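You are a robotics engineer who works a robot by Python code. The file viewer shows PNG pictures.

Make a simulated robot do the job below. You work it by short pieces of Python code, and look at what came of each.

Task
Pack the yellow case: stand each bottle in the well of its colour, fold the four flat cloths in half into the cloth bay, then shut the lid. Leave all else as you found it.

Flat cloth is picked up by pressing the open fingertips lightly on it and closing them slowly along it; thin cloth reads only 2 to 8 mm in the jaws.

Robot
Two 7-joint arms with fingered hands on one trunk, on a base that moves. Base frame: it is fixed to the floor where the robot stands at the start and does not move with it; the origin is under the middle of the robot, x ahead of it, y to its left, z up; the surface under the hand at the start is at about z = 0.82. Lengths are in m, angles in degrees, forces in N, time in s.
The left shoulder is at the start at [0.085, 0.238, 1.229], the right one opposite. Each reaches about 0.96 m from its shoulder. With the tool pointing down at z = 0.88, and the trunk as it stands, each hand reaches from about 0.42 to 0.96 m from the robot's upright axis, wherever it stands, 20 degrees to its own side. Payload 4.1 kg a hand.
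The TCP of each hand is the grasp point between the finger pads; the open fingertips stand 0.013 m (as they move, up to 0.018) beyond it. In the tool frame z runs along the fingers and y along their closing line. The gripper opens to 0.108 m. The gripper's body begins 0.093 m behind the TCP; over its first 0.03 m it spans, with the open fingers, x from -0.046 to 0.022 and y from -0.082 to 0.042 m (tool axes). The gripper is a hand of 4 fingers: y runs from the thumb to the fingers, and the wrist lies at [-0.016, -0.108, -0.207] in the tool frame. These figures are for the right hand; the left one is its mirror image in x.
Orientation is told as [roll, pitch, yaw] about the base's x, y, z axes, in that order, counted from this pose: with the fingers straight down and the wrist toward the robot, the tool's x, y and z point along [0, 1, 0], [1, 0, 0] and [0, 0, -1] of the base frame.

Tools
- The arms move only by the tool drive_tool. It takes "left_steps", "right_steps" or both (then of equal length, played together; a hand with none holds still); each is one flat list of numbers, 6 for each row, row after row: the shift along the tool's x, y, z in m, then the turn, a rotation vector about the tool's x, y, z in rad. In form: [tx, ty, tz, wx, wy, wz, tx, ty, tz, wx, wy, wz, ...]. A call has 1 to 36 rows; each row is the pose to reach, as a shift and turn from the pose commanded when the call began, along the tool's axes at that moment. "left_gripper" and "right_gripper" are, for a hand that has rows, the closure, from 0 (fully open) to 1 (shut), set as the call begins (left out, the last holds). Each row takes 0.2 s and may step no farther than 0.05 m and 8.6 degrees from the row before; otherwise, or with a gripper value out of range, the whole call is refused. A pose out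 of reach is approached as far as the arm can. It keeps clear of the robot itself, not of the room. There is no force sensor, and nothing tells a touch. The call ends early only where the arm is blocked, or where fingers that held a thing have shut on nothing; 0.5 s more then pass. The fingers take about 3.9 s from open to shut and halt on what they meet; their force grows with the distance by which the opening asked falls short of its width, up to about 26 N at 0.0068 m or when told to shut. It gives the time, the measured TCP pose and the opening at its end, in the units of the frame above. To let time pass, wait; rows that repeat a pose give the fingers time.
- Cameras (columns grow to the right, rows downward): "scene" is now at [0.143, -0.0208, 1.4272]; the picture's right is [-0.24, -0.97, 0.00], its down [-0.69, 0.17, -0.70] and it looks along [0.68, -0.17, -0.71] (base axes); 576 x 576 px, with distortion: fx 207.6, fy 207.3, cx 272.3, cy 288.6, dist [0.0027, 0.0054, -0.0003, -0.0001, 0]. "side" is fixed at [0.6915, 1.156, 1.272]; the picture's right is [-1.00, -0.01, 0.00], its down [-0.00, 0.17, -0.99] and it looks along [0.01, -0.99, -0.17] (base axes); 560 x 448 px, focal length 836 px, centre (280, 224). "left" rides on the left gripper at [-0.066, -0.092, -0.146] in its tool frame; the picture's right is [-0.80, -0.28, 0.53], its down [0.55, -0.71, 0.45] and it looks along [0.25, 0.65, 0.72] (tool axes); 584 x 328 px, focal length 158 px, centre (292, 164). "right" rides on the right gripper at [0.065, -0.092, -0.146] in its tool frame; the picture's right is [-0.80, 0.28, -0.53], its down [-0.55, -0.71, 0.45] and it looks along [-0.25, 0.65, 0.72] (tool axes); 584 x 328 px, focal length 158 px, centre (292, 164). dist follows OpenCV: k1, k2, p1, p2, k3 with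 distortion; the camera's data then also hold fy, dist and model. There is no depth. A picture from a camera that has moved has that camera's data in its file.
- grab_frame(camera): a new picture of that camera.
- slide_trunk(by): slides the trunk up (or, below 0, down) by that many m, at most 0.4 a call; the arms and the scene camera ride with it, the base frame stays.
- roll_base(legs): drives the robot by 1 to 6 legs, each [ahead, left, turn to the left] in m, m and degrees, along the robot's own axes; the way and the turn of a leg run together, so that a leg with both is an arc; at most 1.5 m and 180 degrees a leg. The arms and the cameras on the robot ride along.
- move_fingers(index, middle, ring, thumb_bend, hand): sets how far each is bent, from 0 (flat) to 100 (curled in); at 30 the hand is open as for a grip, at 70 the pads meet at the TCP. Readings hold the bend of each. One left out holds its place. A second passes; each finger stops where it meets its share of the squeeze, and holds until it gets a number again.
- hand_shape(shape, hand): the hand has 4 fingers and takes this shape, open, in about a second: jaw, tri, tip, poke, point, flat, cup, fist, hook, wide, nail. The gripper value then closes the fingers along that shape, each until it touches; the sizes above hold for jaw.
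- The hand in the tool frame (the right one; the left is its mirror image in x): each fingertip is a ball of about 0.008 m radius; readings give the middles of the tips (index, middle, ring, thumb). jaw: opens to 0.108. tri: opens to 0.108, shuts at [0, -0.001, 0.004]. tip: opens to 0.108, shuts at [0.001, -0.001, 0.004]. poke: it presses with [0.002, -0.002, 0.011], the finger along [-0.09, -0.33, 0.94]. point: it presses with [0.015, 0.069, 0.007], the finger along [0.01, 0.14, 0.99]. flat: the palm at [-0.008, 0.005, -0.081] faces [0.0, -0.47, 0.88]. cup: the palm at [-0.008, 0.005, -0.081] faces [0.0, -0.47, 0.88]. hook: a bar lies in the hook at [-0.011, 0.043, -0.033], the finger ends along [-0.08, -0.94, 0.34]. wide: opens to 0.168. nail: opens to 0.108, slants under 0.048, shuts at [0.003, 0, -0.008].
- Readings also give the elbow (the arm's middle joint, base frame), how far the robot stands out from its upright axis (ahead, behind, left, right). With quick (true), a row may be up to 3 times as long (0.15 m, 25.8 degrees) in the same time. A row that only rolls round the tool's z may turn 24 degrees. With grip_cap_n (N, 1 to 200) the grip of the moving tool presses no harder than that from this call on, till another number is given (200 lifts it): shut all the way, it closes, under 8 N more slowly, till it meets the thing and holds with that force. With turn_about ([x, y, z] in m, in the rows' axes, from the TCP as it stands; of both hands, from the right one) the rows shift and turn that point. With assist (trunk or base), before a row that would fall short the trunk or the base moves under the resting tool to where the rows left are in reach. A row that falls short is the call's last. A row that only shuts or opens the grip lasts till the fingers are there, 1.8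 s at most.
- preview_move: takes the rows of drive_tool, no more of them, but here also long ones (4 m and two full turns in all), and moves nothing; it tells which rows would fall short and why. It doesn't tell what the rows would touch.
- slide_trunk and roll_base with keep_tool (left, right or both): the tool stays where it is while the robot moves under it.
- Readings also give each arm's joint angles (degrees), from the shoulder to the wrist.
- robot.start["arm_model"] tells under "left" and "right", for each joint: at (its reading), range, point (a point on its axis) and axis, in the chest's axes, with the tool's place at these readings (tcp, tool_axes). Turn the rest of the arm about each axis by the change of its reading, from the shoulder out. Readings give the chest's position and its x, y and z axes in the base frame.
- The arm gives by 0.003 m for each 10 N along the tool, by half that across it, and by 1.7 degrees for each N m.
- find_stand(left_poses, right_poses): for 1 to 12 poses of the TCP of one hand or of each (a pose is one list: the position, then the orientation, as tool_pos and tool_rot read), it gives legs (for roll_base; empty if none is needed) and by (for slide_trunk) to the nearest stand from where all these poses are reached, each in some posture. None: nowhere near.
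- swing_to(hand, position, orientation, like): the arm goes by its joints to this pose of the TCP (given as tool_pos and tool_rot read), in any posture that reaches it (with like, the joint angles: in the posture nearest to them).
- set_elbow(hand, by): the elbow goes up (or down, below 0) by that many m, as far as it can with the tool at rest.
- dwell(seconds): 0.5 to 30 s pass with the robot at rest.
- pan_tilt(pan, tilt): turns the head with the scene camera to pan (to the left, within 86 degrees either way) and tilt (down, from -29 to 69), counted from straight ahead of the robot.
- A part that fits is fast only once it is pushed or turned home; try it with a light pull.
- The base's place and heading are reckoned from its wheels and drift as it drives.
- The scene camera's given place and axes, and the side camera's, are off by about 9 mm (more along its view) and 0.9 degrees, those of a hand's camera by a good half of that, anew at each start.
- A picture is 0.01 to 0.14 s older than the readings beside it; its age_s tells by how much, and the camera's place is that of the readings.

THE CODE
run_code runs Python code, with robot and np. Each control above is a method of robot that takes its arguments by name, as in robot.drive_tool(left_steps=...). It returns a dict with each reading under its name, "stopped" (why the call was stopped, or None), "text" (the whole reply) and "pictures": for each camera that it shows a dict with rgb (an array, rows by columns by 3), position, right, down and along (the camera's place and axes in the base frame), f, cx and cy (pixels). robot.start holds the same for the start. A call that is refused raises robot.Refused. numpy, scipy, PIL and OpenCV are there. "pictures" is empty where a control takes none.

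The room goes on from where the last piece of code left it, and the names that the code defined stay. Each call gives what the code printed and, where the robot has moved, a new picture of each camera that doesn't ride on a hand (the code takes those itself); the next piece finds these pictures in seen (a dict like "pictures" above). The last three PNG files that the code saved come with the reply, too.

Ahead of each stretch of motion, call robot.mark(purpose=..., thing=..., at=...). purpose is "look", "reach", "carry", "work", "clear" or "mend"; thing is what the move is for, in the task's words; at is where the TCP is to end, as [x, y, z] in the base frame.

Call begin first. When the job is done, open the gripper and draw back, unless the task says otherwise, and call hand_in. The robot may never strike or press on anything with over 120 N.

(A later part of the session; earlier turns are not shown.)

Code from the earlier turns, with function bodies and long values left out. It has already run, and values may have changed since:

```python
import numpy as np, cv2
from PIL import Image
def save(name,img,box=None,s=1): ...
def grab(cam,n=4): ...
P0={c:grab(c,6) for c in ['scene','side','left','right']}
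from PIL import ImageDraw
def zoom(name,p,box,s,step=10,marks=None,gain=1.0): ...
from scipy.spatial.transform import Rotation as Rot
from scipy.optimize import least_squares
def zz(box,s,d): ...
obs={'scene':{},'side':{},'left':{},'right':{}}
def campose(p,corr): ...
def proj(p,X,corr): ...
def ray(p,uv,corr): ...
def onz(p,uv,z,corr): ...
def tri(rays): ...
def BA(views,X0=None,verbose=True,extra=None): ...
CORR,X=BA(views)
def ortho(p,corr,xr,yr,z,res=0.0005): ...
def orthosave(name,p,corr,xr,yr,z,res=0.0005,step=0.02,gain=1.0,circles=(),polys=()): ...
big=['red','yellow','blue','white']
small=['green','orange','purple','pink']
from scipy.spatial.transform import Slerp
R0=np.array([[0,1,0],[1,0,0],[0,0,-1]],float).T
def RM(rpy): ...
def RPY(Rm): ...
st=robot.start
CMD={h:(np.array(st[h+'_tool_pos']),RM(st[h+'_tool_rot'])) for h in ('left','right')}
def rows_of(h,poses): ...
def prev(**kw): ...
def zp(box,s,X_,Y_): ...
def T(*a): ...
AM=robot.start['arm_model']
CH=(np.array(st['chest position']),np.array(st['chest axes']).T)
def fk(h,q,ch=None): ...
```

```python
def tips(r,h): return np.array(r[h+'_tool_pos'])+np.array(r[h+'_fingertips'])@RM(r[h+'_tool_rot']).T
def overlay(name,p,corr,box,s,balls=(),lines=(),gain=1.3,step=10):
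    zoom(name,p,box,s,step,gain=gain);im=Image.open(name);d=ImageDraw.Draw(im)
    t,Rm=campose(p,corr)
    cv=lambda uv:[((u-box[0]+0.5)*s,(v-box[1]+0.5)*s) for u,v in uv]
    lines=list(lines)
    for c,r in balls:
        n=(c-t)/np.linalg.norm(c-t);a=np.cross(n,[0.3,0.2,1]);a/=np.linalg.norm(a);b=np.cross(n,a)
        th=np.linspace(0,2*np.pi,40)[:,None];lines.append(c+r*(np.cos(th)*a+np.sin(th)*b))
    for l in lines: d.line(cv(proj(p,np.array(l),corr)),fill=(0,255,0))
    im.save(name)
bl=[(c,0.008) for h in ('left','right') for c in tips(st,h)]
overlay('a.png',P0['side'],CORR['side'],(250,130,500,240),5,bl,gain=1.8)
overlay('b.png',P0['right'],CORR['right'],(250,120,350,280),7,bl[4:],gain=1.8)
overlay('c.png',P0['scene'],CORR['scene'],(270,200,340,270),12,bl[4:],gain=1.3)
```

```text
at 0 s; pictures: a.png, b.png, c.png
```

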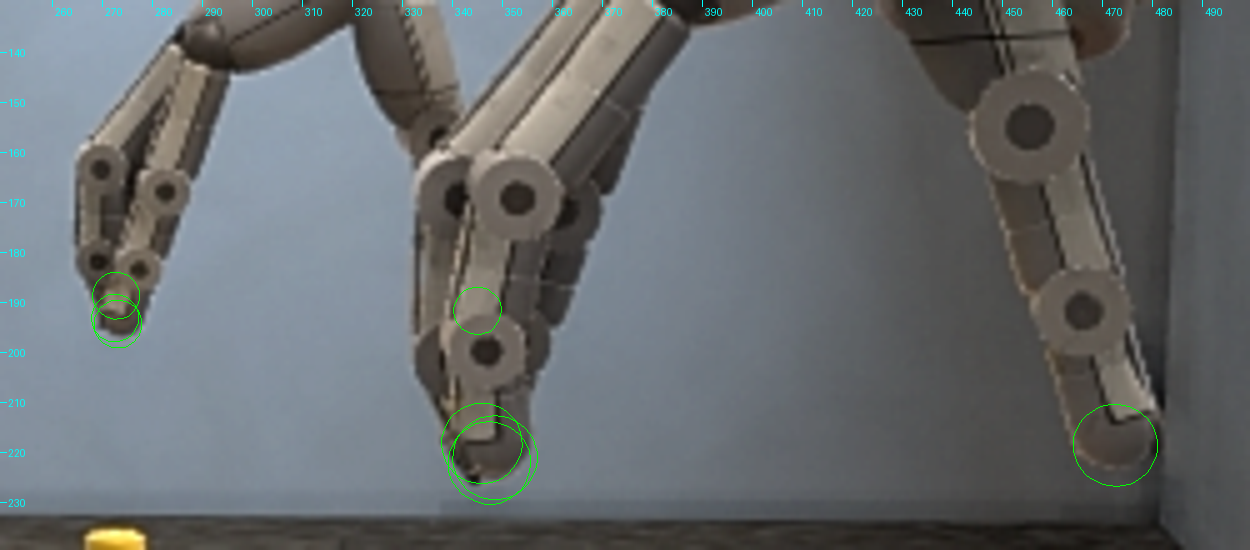

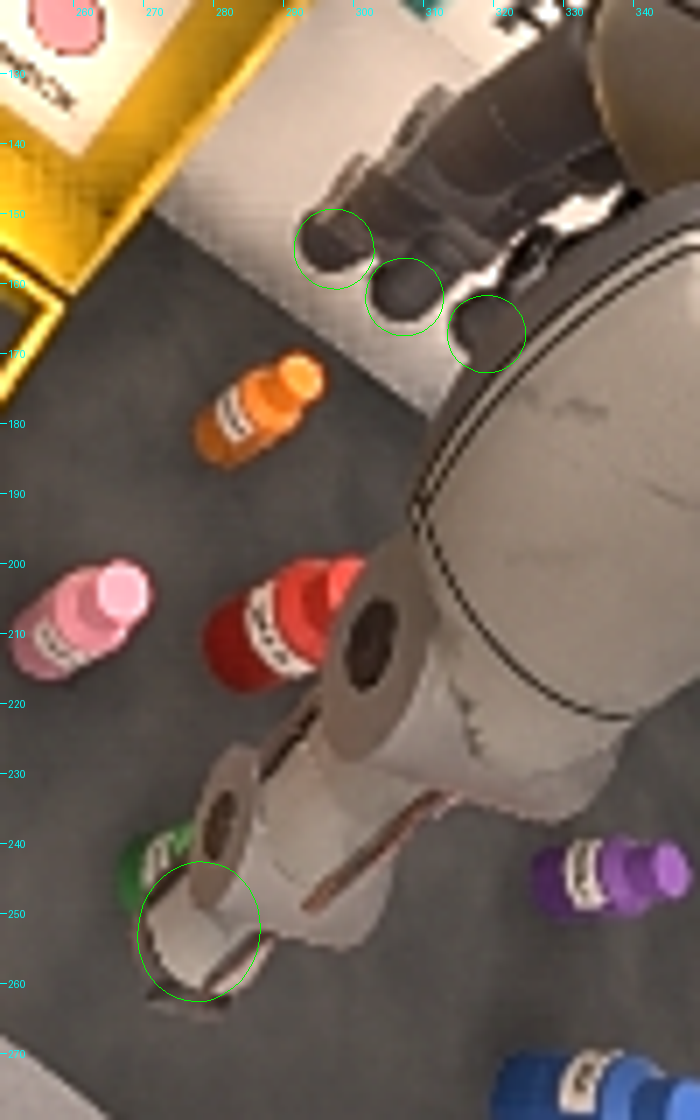

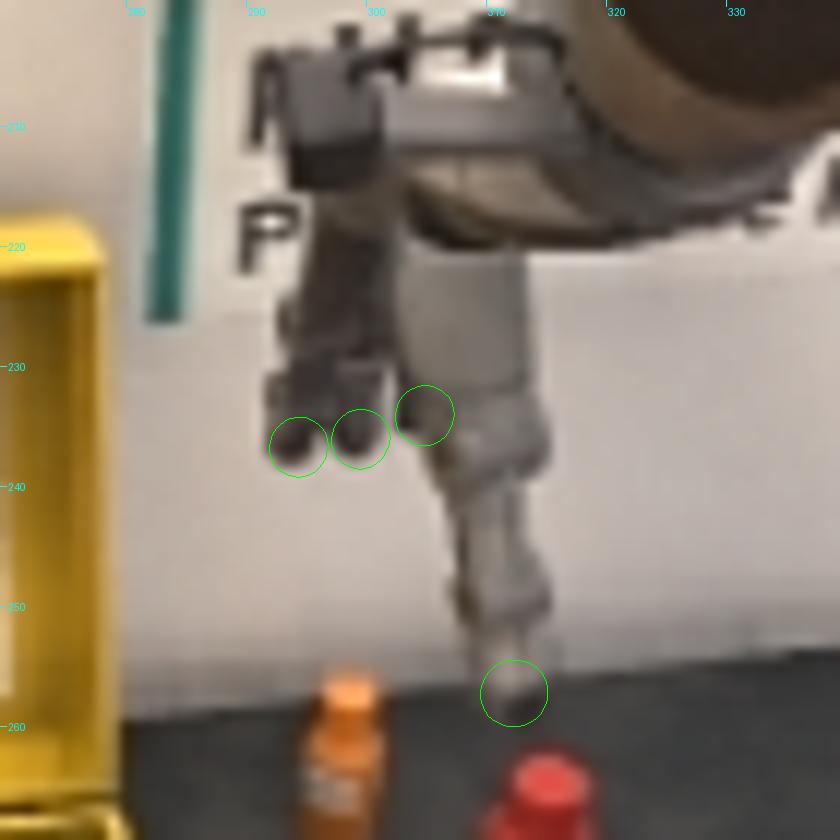

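```python
def path(h,wps,vmax=0.04,v0=0.015,v1=0.008,acc=0.012,blend=0.04,n=None,wmax=7.0):
    """wps: (pos, rpy[, vmax of that leg]); corners rounded; returns poses, one for each row"""
    P=[CMD[h][0]]+[np.array(w[0],float) for w in wps];Q=[CMD[h][1]]+[RM(w[1]) if np.ndim(w[1])==1 else w[1] for w in wps]
    V=[w[2] if len(w)>2 else vmax for w in wps]
    sl=Slerp(np.arange(len(P)),Rot.from_matrix(np.array(Q)))
    Ls=[max(np.linalg.norm(P[i+1]-P[i]),1e-6) for i in range(len(V))]
    us=np.linspace(0,len(V),200*len(V)+1)
    pts=np.stack([np.interp(us,np.arange(len(P)),np.array(P)[:,k]) for k in range(3)],1)
    for i in range(1,len(V)):
        b=min(blend,0.45*Ls[i-1],0.45*Ls[i]);ua=i-b/Ls[i-1];ub=i+b/Ls[i]
        A=P[i]+(P[i-1]-P[i])*b/Ls[i-1];B=P[i]+(P[i+1]-P[i])*b/Ls[i]
        m=(us>ua)&(us<ub);t=np.interp(us[m],[ua,i,ub],[0,.5,1])[:,None]
        pts[m]=(1-t)**2*A+2*t*(1-t)*P[i]+t*t*B
    rs=sl(us);da=np.degrees((rs[:-1].inv()*rs[1:]).magnitude())
    ds=np.maximum(np.maximum(np.linalg.norm(np.diff(pts,axis=0),axis=1),da/wmax*vmax),1e-9)
    v=np.array([V[min(int(u),len(V)-1)] for u in us],float);v[0]=min(v0,v[0]);v[-1]=min(v1,v[-1])
    for i in range(1,len(v)): v[i]=min(v[i],np.sqrt(v[i-1]**2+2*acc*ds[i-1]))
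    for i in range(len(v)-2,-1,-1): v[i]=min(v[i],np.sqrt(v[i+1]**2+2*acc*ds[i]))
    tt=np.r_[0,np.cumsum(ds/(0.5*(v[1:]+v[:-1])))]
    N=n or max(1,int(np.ceil(tt[-1]-0.05)))
    uu=np.interp(np.linspace(0,tt[-1],N+1)[1:],tt,us)
    return [(np.array([np.interp(u,us,pts[:,k]) for k in range(3)]),sl(min(u,len(V))).as_matrix()) for u in uu]
LAST=robot.start
def show(r,hs=('right',)):
    for h in hs:
        print(h,'t',r['time_s'],'pos',r[h+'_tool_pos'],'rot',r[h+'_tool_rot'],'w',r[h+'_gripper_width'],'err mm',np.round((np.array(r[h+'_tool_pos'])-CMD[h][0])*1000,1),'stopped',r['stopped'])
def drive(poses,grip=None,quiet=False,**kw):
    global LAST
    a={h+'_steps':rows_of(h,p) for h,p in poses.items()}
    for h,g in (grip or {}).items(): a[h+'_gripper']=float(g)
    r=robot.drive_tool(**a,**kw);LAST=r
    for h,p in poses.items(): CMD[h]=p[-1]
    if not quiet: show(r,list(poses))
    if r['stopped'] or 'short' in r['text']: print('!!',r['text'])
    return r
def go(h,wps,g=None,kw={},**k):
    return drive({h:path(h,wps,**k)},None if g is None else {h:g},**kw)
def clos(w): return 1-w/0.108
robot.mark(purpose='reach',thing='red bottle',at=[0.7375,-0.347,0.903])
r=robot.hand_shape(shape='tri',hand='right');print(r['text'])
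r=go('right',[([0.72,-0.335,1.0],[0,0,0]),([0.7375,-0.347,0.955],[0,0,0])],g=clos(0.055))
print(r['text'])
P1={c:grab(c,4) for c in ['scene','side','right']};R1=r
save('a.png',P1['right']['rgb'],None,2.3)
overlay('b.png',P1['side'],CORR['side'],(180,170,340,330),6,[(c,0.008) for c in tips(r,'right')],gain=1.8)
```

```text
time_s: 0.9
left_tool_pos: [0.5647, 0.342, 1.1318]
left_tool_rot: [0.0, 0.2, -0.1]
left_gripper_width: 0.1076
left_shape: jaw
left_bend: [30.0, 30.0, 30.0, 30.0]
left_fingertips: [[-0.0097, 0.0613, 0.0039], [0.0101, 0.0613, 0.0043], [0.0277, 0.0616, 0.0001], [0.0071, -0.0608, 0.002]]
left_joint angles: [41.7, 77.9, -20.7, 133.3, 66.9, -88.7, 58.3]
left_elbow: [0.238, 0.589, 1.205]
right_tool_pos: [0.6428, -0.2406, 1.0734]
right_tool_rot: [-0.1, 0.0, 0.0]
right_gripper_width: 0.1054
right_shape: tri
right_bend: [30.0, 30.0, 94.0, 31.0]
right_fingertips: [[0.0097, 0.0609, 0.0041], [-0.0101, 0.0621, 0.0048], [-0.0275, -0.0076, -0.0574], [-0.0071, -0.0604, 0.002]]
right_joint angles: [58.6, 61.7, -34.8, 104.4, -121.2, 86.5, -134.6]
right_elbow: [0.346, -0.518, 1.1879]
trunk travel left (down, up): [-0.731, 0.209]
robot x, y, heading: [-0.0025, 0.0024, -0.0]
stands out: [0.72, 0.29, 0.67, 0.6]
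chest position: [0.0046, 0.0004, 1.2238]
chest axes: [[1.0, 0.0, -0.0038], [0.0, 1.0, -0.0003], [0.0038, 0.0003, 1.0]]
head pan, tilt: [-13.7, 45.3]
right t 3.4 pos [0.7364, -0.3471, 0.9553] rot [-0.1, 0.0, 0.1] w 0.0544 err mm [-1.1 -0.1  0.3] stopped None
time_s: 3.4
left_tool_pos: [0.5647, 0.3417, 1.1318]
left_tool_rot: [0.0, 0.2, -0.1]
left_gripper_width: 0.1076
left_shape: jaw
left_bend: [30.0, 30.0, 30.0, 30.0]
left_fingertips: [[-0.0097, 0.0613, 0.0039], [0.0101, 0.0613, 0.0043], [0.0277, 0.0616, 0.0001], [0.0071, -0.0608, 0.002]]
left_joint angles: [41.8, 77.9, -20.7, 133.4, 67.0, -88.7, 58.3]
left_elbow: [0.238, 0.589, 1.204]
right_tool_pos: [0.7364, -0.3471, 0.9553]
right_tool_rot: [-0.1, 0.0, 0.1]
right_gripper_width: 0.0544
right_shape: tri
right_bend: [50.0, 50.0, 95.0, 50.0]
right_fingertips: [[0.01, 0.0355, 0.0038], [-0.0104, 0.0353, 0.0038], [-0.0272, -0.0082, -0.0583], [-0.0032, -0.0352, 0.0029]]
right_joint angles: [49.7, 58.9, -36.1, 79.2, -122.4, 65.1, -155.8]
right_elbow: [0.331, -0.518, 1.137]
right joints allow a turn about the tool's z of: [130.0, -10.0]
trunk travel left (down, up): [-0.731, 0.209]
robot x, y, heading: [-0.0025, 0.0024, -0.0]
stands out: [0.81, 0.29, 0.67, 0.6]
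chest position: [0.0049, 0.0001, 1.2233]
chest axes: [[1.0, 0.0, -0.004], [0.0, 1.0, -0.0001], [0.004, 0.0001, 1.0]]
head pan, tilt: [-13.7, 45.3]
at 3 s; pictures: scene, side, a.png, b.png
```

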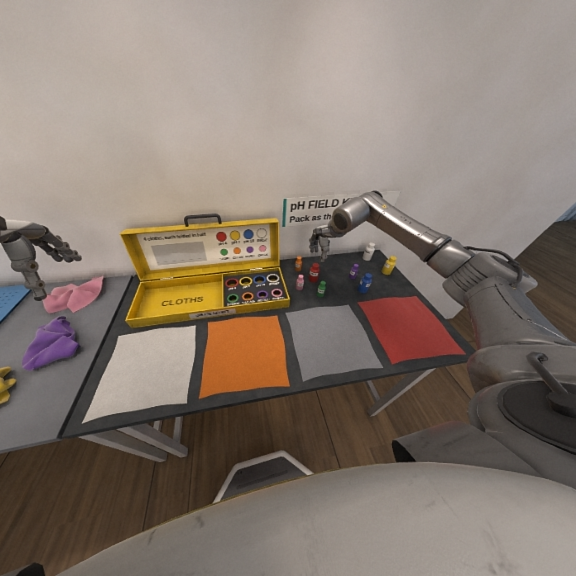

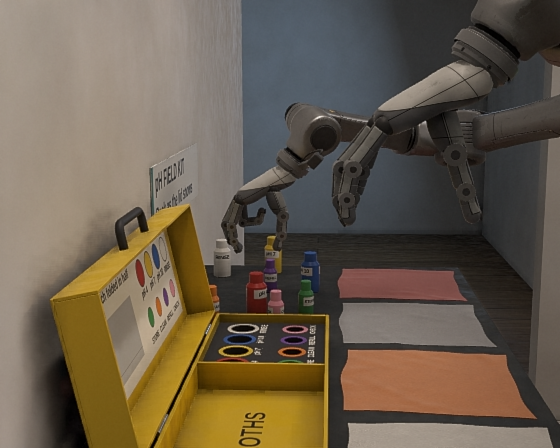

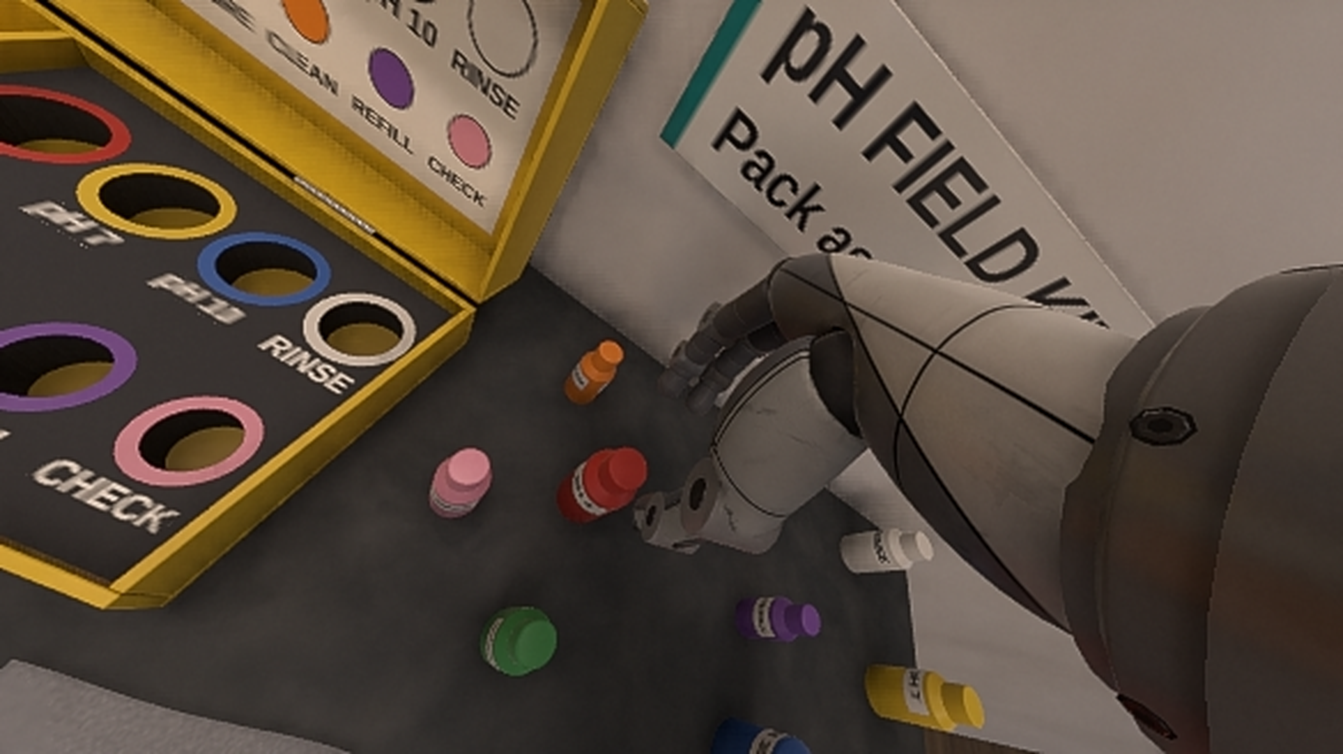

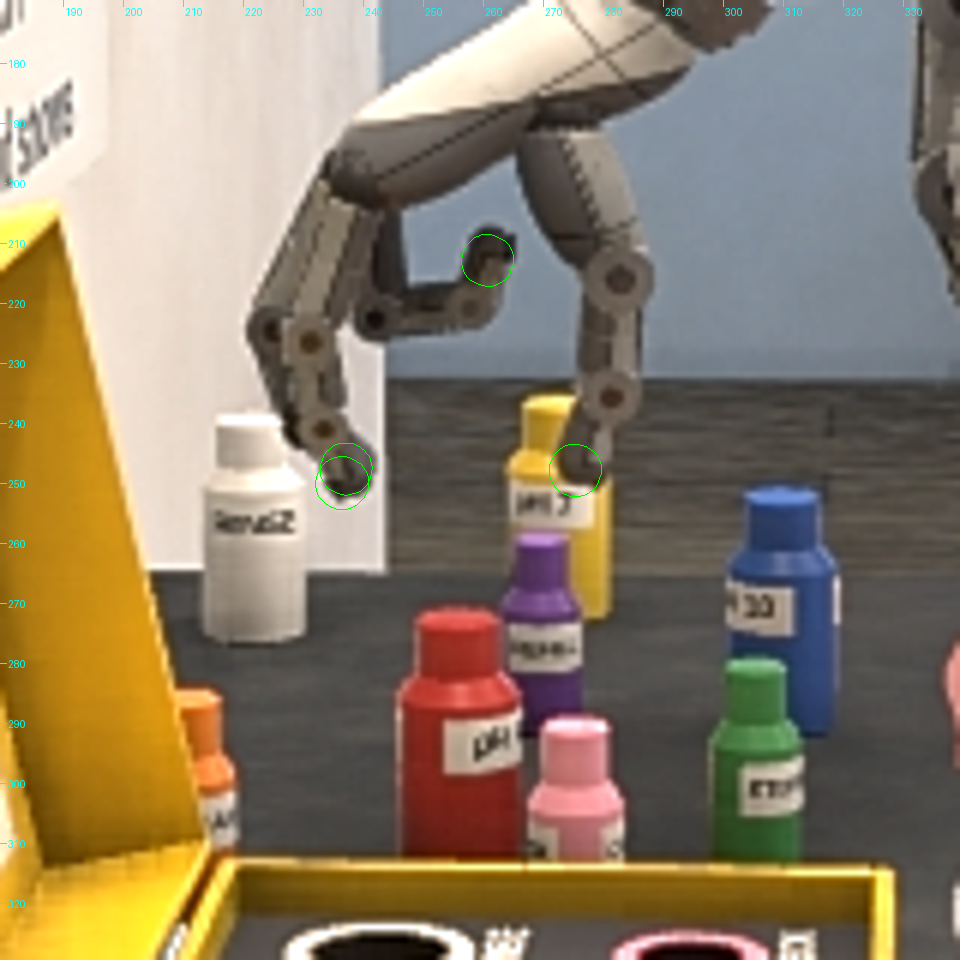

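```python
from scipy.ndimage import map_coordinates
def samp(p,uv):
    im=p['rgb'].astype(np.float32)
    return np.stack([map_coordinates(im[...,k],[uv[:,1],uv[:,0]],order=1,mode='nearest') for k in range(3)],1)
def ringfit(p,corr,c,rad,w=0.004,it=3):
    """outer edge of a coloured ring on the foam; returns centre on the plane, radius, inliers"""
    c=np.array(c,float);th=np.linspace(0,2*np.pi,72,endpoint=False);H,W=p['rgb'].shape[:2]
    for _ in range(it):
        pts=[];rr=np.linspace(rad-w,rad+w,33);prof=[]
        for a in th:
            d=np.array([np.cos(a),np.sin(a),0]);uv=proj(p,c+rr[:,None]*d,corr)
            if uv.min()<1 or uv[:,0].max()>W-2 or uv[:,1].max()>H-2: continue
            prof.append((d,samp(p,uv)))
        if len(prof)<25: return None
        ci=np.median([s[2] for d,s in prof],0);co=np.median([s[-1] for d,s in prof],0);e=ci-co
        for d,s in prof:
            f=(s-co)@e/(e@e);res=np.linalg.norm(s-co-f[:,None]*e,axis=1).max()
            if f[:6].max()<0.75 or abs(f[-1])>0.25 or res>0.3*np.linalg.norm(e): continue
            k=np.where((f[:-1]>=0.5)&(f[1:]<0.5))[0]
            if len(k)!=1: continue
            k=k[0];pts.append(c+d*(rr[k]+(f[k]-0.5)/(f[k]-f[k+1])*(rr[1]-rr[0])))
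        if len(pts)<15: return None
        pts=np.array(pts)
        s=least_squares(lambda v:np.r_[np.linalg.norm(pts[:,:2]-v[:2],axis=1)-v[2],(v[2]-rad)*0.3],np.r_[c[:2],rad],loss='soft_l1',f_scale=0.0003)
        c[:2]=s.x[:2]
    return c,s.x[2],len(pts),np.std(s.fun)
RO={**{c:0.026 for c in big},**{c:0.021 for c in small}}
for nm,p,cam in [('r1',P1['right'],'right'),('r0',P0['right'],'right'),('l0',P0['left'],'left')]:
    for c in big+small:
        f=ringfit(p,CORR[cam],X['w_'+c],RO[c])
        if f: print(nm,c,np.round((f[0]-X['w_'+c])*1000,2),round(f[1]*1000,2),f[2],round(f[3]*1000,2))
mk=[proj(P1['right'],v,CORR['right'])[0] for k,v in X.items()]
zoom('a.png',P1['right'],(175,135,305,305),7,10,mk,gain=1.8)
zoom('b.png',P1['right'],(300,215,440,328),8,10,mk,gain=1.6)
zoom('c.png',P1['right'],(0,0,300,300),4,20,mk,gain=1.6)
```

```text
r1 red [ 1.5  -1.53  0.  ] 25.86 40 0.16
r1 yellow [ 1.52 -1.23  0.  ] 25.91 65 0.19
r1 blue [ 1.77 -1.06  0.  ] 25.86 56 0.16
r1 white [ 1.33 -1.31  0.  ] 25.93 54 0.17
r1 purple [ 1.36 -0.92  0.  ] 20.91 46 0.09
r1 pink [ 1.32 -0.75  0.  ] 20.96 67 0.09
r0 red [ 0.56 -0.97  0.  ] 25.96 51 0.26
r0 yellow [ 0.62 -0.61  0.  ] 25.97 65 0.24
r0 blue [ 0.66 -0.58  0.  ] 25.99 51 0.23
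r0 white [ 0.46 -0.64  0.  ] 26.01 63 0.25
r0 green [ 0.62 -0.81  0.  ] 20.84 63 0.19
r0 orange [ 0.39 -0.62  0.  ] 21.13 65 0.18
r0 purple [ 0.36 -0.57  0.  ] 20.98 64 0.16
r0 pink [ 0.38 -0.45  0.  ] 21.08 65 0.23
l0 red [0.81 0.48 0.  ] 26.24 35 0.26
l0 yellow [0.69 0.61 0.  ] 26.32 63 0.22
l0 blue [0.85 0.81 0.  ] 26.04 47 0.27
l0 white [0.41 0.99 0.  ] 26.12 63 0.33
l0 green [0.8 0.2 0. ] 20.83 51 0.23
l0 orange [0.53 0.39 0.  ] 21.21 65 0.24
l0 purple [0.38 0.7  0.  ] 20.98 63 0.2
l0 pink [0.37 0.78 0.  ] 21.19 53 0.31
at 3 s; pictures: a.png, b.png, c.png
```

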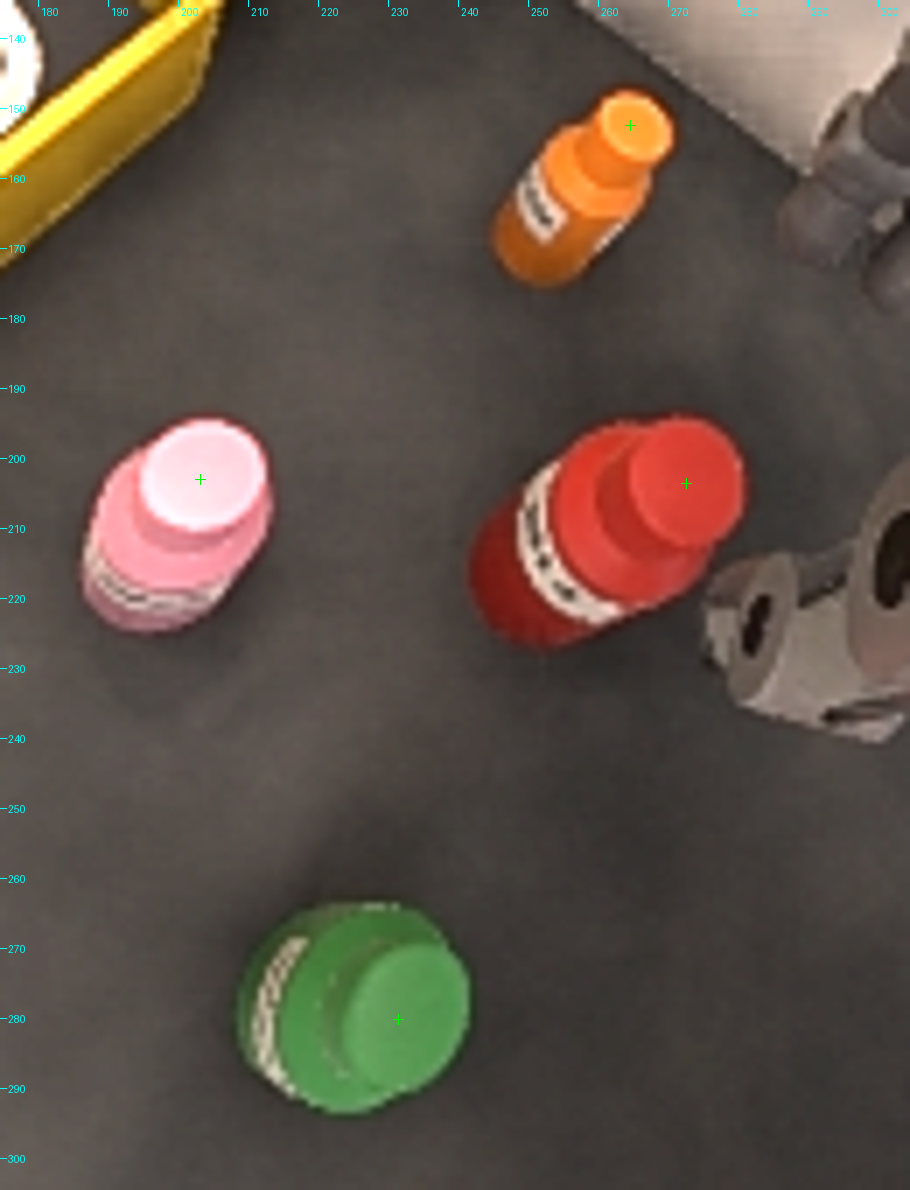

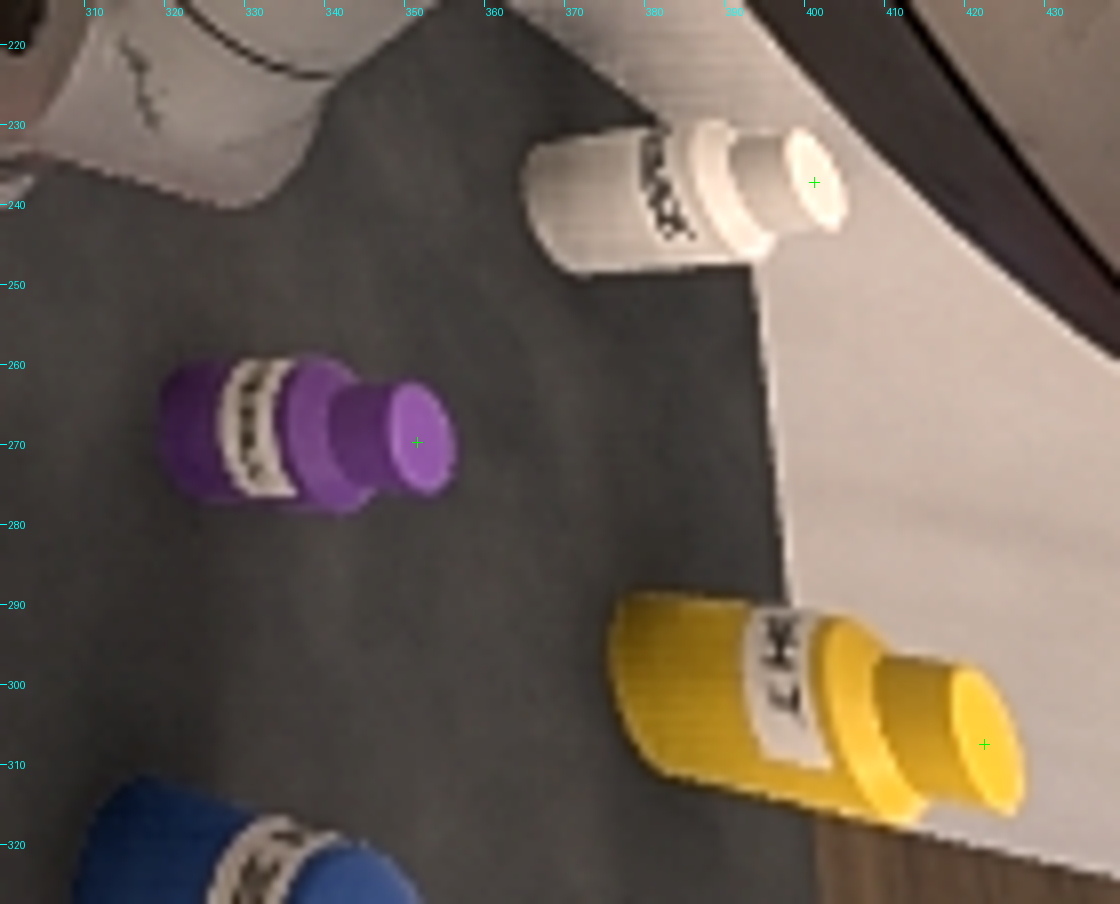

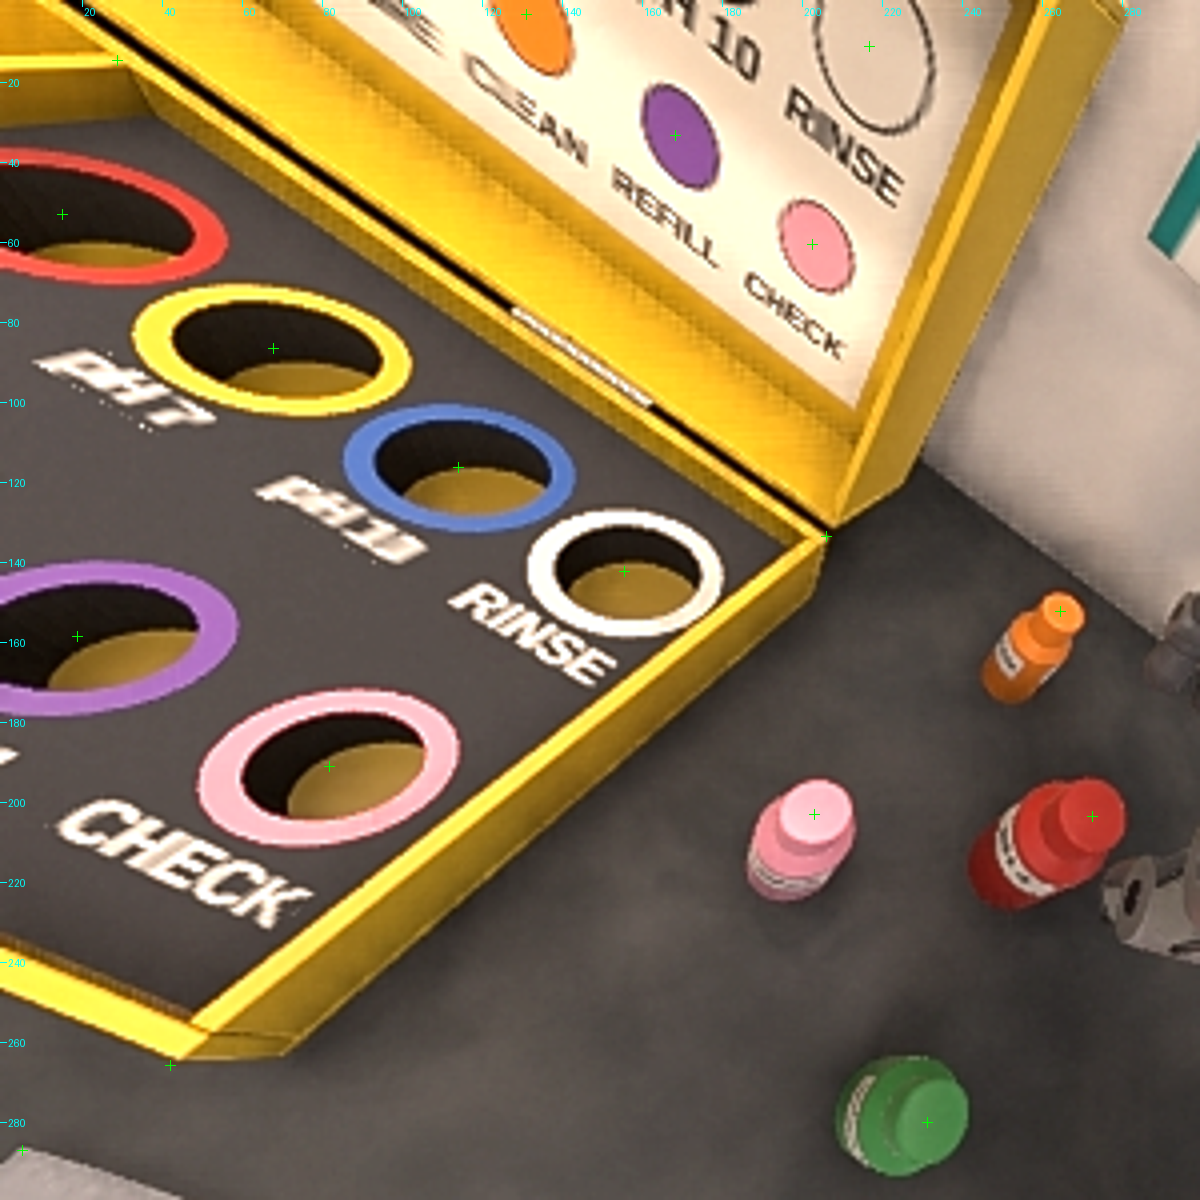

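```python
def ringobs(p,corr,minn=40):
    o={}
    for c in big+small:
        f=ringfit(p,corr,X['w_'+c],RO[c])
        if f and f[2]>=minn and f[3]<0.0005: o['w_'+c]=tuple(proj(p,f[0],corr)[0])
    return o
obs['right'].update(ringobs(P0['right'],CORR['right']));obs['left'].update(ringobs(P0['left'],CORR['left']))
o1=ringobs(P1['right'],CORR['right'])
o1.update(zz((175,135),7,dict(c_orange=(634,128),c_pink=(204,473),c_red=(686,482),c_green=(406,1018))))
o1.update(zz((300,215),8,dict(c_white=(816,180),c_purple=(423,438),c_yellow=(987,739))))
o1.update(zz((0,0),4,dict(d_purple=(681,139),d_pink=(817,248),k_BR=(827,538),k_FR=(178,1059),t_gFL=(22,1148))))
views=[(c,P0[c],obs[c]) for c in obs]+[('right',P1['right'],o1)]
known=[('side',P1['side'],tips(R1,'right')[3],zp((180,170),6,578,463)),('side',P1['side'],tips(R1,'right')[2],zp((180,170),6,490,254)),
 ('side',P0['side'],tips(st,'left')[3],zp((250,130),5,1114,434)),
 ('right',P0['right'],tips(st,'right')[0],zp((250,120),7,333,241)),('right',P0['right'],tips(st,'right')[1],zp((250,120),7,404,291)),
 ('scene',P0['scene'],tips(st,'right')[0],zp((270,200),12,293,440)),('scene',P0['scene'],tips(st,'right')[1],zp((270,200),12,357,435))]
def BA2(views,known):
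    names=sorted({k for _,_,o in views for k in o});cams=['scene','side','left','right'];idx={n:i for i,n in enumerate(names)}
    nv=len(views)
    def f(v):
        C={c:v[6*i:6*i+6] for i,c in enumerate(cams)};D=v[24:24+6*nv].reshape(-1,6);Xa=v[24+6*nv:].reshape(-1,3);r=[]
        for c in cams:
            sp,sr=(0.006,0.009) if c in('scene','side') else (0.003,0.005)
            r+=list(C[c][:3]/sp)+list(C[c][3:]/sr)
        for j,(c,p,o) in enumerate(views):
            ks=list(o);e=proj(p,Xa[[idx[k] for k in ks]],C[c]+D[j])-np.array([o[k] for k in ks])
            sg=np.array([0.15 if (k[0]=='w' and c in('left','right')) else (0.5 if c=='side' or k[0] in 'klh' else 0.3) for k in ks])
            r+=list((e/sg[:,None]).ravel())+list(D[j,:3]/0.0004)+list(D[j,3:]/0.001)
        for c,p,P,uv in known: r+=list((proj(p,P,C[c])[0]-uv)/0.6)
        for grp,sg in (('t_',0.0007),('w_',0.0002),('k_',0.001)):
            z=np.array([Xa[idx[n],2] for n in names if n.startswith(grp)]); r+=list((z-z.mean())/sg)
        for grp in (big,small):
            z=np.array([Xa[idx['c_'+n],2] for n in grp]); r+=list((z-z.mean())/0.0002)
        return np.array(r)
    v0=np.concatenate([CORR[c] for c in cams]+[np.zeros(6*nv)]+[X[n] for n in names])
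    s=least_squares(f,v0,loss='soft_l1',x_scale=0.001)
    C={c:s.x[6*i:6*i+6] for i,c in enumerate(cams)};D=s.x[24:24+6*nv].reshape(-1,6);Xn={n:s.x[24+6*nv:].reshape(-1,3)[i] for n,i in idx.items()}
    for c in cams: print(c,np.round(C[c][:3]*1000,1),np.round(np.degrees(C[c][3:]),2))
    for j,(c,p,o) in enumerate(views):
        e={k:proj(p,Xn[k],C[c]+D[j])[0]-o[k] for k in o};print(c,'rms',np.sqrt(np.mean([v@v for v in e.values()])).round(2),np.round(D[j,:3]*1000,1),[(k,v.round(1)) for k,v in e.items() if np.linalg.norm(v)>0.9])
    print([np.round(proj(p,P,C[c])[0]-uv,1) for c,p,P,uv in known])
    return C,Xn
Xo=X;CORR,X=BA2(views,known)
for k,v in X.items():
    if k[0] in 'cwk' or k=='t_gFL': print(k,v,np.round((v-Xo[k])*1000,1))
```

```text
scene [-0.9  3.6 -9.2] [ 0.46  0.13 -0.53]
side [2.1 1.8 2.7] [-0.58  0.35  0.24]
left [-2.  -0.4  4.9] [-0.34 -0.52 -0.43]
right [0.6 4.  0.9] [0.14 0.3  0.07]
scene rms 0.21 [-0. -0. -0.] []
side rms 0.28 [-0. -0.  0.] [('k_DF', array([-0.9,  0.1]))]
left rms 0.15 [-0. -0.  0.] []
right rms 0.21 [ 0.1 -0.1  0. ] []
right rms 0.16 [-0.1  0.1  0. ] []
[array([-0. ,  0.1]), array([ 0. , -0.1]), array([0. , 0.1]), array([0.1, 0.1]), array([ 0. , -0.2]), array([0.1, 0.2]), array([-0.,  0.])]
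c_blue [ 0.633  -0.5227  0.9049] [ 1.  -3.  -2.8]
c_green [ 0.6469 -0.3438  0.8908] [ 0.4 -2.4 -2.2]
c_orange [ 0.8176 -0.3059  0.8908] [ 1.2 -2.2 -2.7]
c_pink [ 0.7021 -0.2736  0.8908] [ 0.9 -1.3 -2.1]
c_purple [ 0.7157 -0.5214  0.8908] [ 1.5 -3.2 -2.4]
c_red [ 0.7378 -0.3481  0.9049] [ 0.3 -1.2 -2. ]
c_white [ 0.8237 -0.6569  0.9049] [ 1.8 -3.  -1.9]
c_yellow [ 0.7116 -0.6874  0.9049] [ 1.7 -3.6 -2.3]
k_BL [0.8301 0.3425 0.8673] [ 0.3 -0.5 -2.3]
k_BR [ 0.802  -0.2137  0.8676] [ 0.4 -1.5 -2. ]
k_DB [0.8101 0.0269 0.8669] [ 0.6 -0.8 -2.2]
k_DF [0.6299 0.037  0.8672] [-0.  -1.1 -2.3]
k_FL [0.6442 0.3527 0.8674] [ 0.1 -0.4 -2.5]
k_FR [ 0.6126 -0.2029  0.8673] [ 0.8 -1.4 -2.5]
t_gFL [ 0.5881 -0.1813  0.8253] [ 0.2 -1.2 -2.1]
w_blue [ 0.7581 -0.1176  0.8528] [ 1.9 -1.6 -2.8]
w_green [ 0.6789 -0.0005  0.8528] [ 1.3 -1.5 -2.9]
w_orange [ 0.6758 -0.0566  0.8528] [ 1.1 -1.6 -2.8]
w_pink [ 0.6694 -0.169   0.8529] [ 1.1 -1.9 -2.7]
w_purple [ 0.6725 -0.1127  0.8528] [ 1.1 -1.7 -2.8]
w_red [ 0.7641 -0.0058  0.853 ] [ 1.4 -1.7 -2.7]
w_white [ 0.7552 -0.1737  0.8527] [ 1.7 -2.  -2.9]
w_yellow [ 0.7613 -0.0614  0.8528] [ 1.7 -1.4 -2.8]
at 3 s; pictures: none, as the robot has not moved
```

```python
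def err(h='right'): return np.array(LAST[h+'_tool_pos'])-CMD[h][0]
def hold(hs,n=1): return {h:[CMD[h]]*n for h in hs}
def graspos(c,yaw=0):
    return X['c_'+c]+RM([0,0,yaw])@np.array([0,-0.0012 if c in big else -0.0014,0.0045])
e=np.array([-0.0009,0,0.0002])
r=go('right',[(graspos('red')-e,[0,0,0])],g=clos(0.042),vmax=0.02,v1=0.005)
Pa={c:grab(c,3) for c in ['side','right']}
overlay('a.png',Pa['side'],CORR['side'],(215,225,315,325),9,[(c,0.008) for c in tips(r,'right')],gain=1.8)
zoom('b.png',Pa['right'],(230,140,340,250),8,10,gain=2)
print(r['right_fingertips'])
```

```text
right t 4.6 pos [0.7369, -0.3481, 0.9004] rot [-0.1, 0.1, 0.1] w 0.0402 err mm [-0.6 -0.   0.2] stopped None
[[0.0088, 0.0278, 0.0045], [-0.0108, 0.0287, 0.0037], [-0.027, -0.0081, -0.0603], [-0.0016, -0.0283, 0.0031]]
at 5 s; pictures: scene, side, a.png, b.png
```

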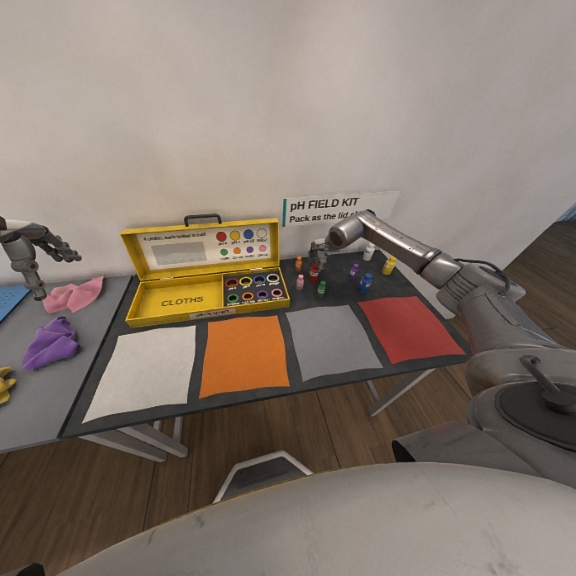

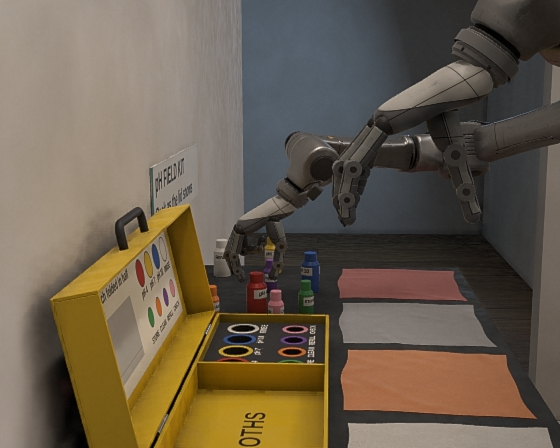

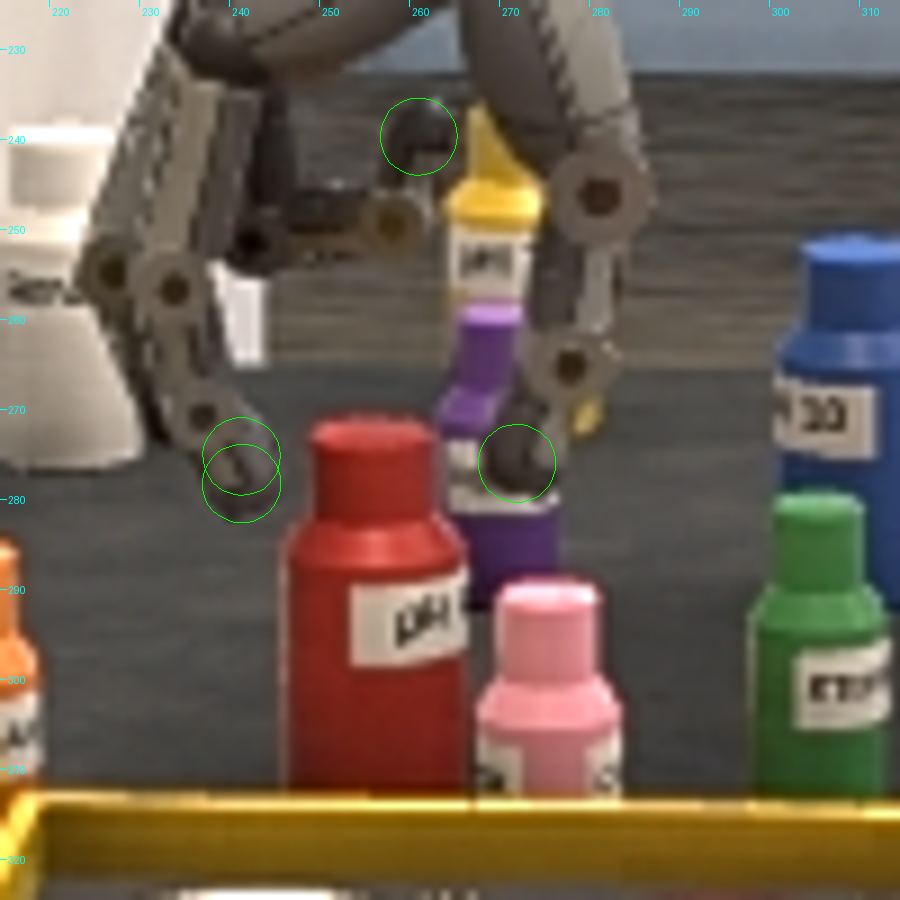

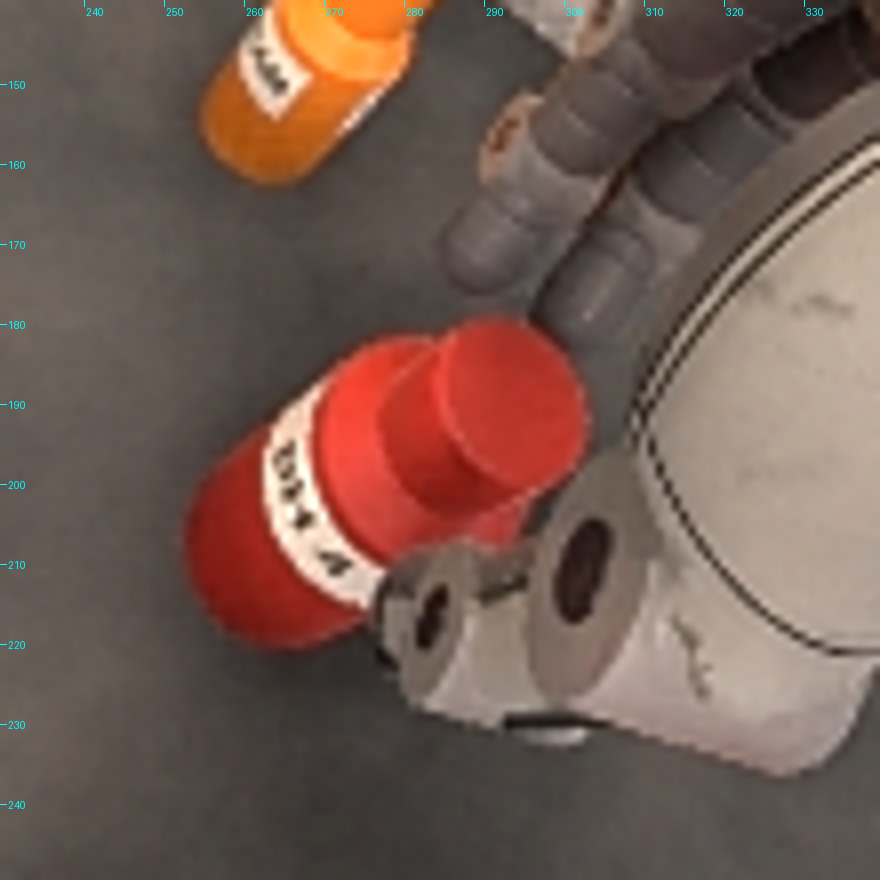

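```python
r=drive(hold(['right']),{'right':1.0},grip_cap_n=12)
print(r['right_fingertips'],r['right_bend'])
Pg={c:grab(c,3) for c in ['side','right']}
zoom('a.png',Pg['right'],(230,140,340,250),6,10,gain=2)
assert 0.018<r['right_gripper_width']<0.03
w=X['w_red'];p=CMD['right'][0]
robot.mark(purpose='carry',thing='red bottle',at=[w[0],w[1],0.905])
r=go('right',[(p+[0,0,0.08],[0,0,0]),([w[0]-0.005,w[1],0.975],[0,0,0]),([w[0]-0.0005,w[1],0.9364],[0,0,0],0.02)],v1=0.005,blend=0.035)
Ph={c:grab(c,4) for c in ['side','right','left']}
zoom('b.png',Ph['right'],(210,140,340,260),8,10,gain=2)
zoom('c.png',Ph['side'],(180,270,300,390),8,10,gain=1.6)
```

```text
right t 6.3 pos [0.7368, -0.3482, 0.9004] rot [-0.1, 0.0, 0.1] w 0.0185 err mm [-0.7 -0.1  0.2] stopped None
[[0.011, 0.0156, 0.0038], [-0.0091, 0.0171, 0.003], [-0.0261, -0.0073, -0.0645], [0.0001, -0.0175, 0.0034]] [64.0, 63.0, 98.0, 63.0]
right t 10.4 pos [0.7623, -0.0062, 0.937] rot [-0.1, 0.0, 0.0] w 0.0176 err mm [-1.3 -0.4  0.6] stopped None
at 10 s; pictures: scene, side, a.png, b.png, c.png
```

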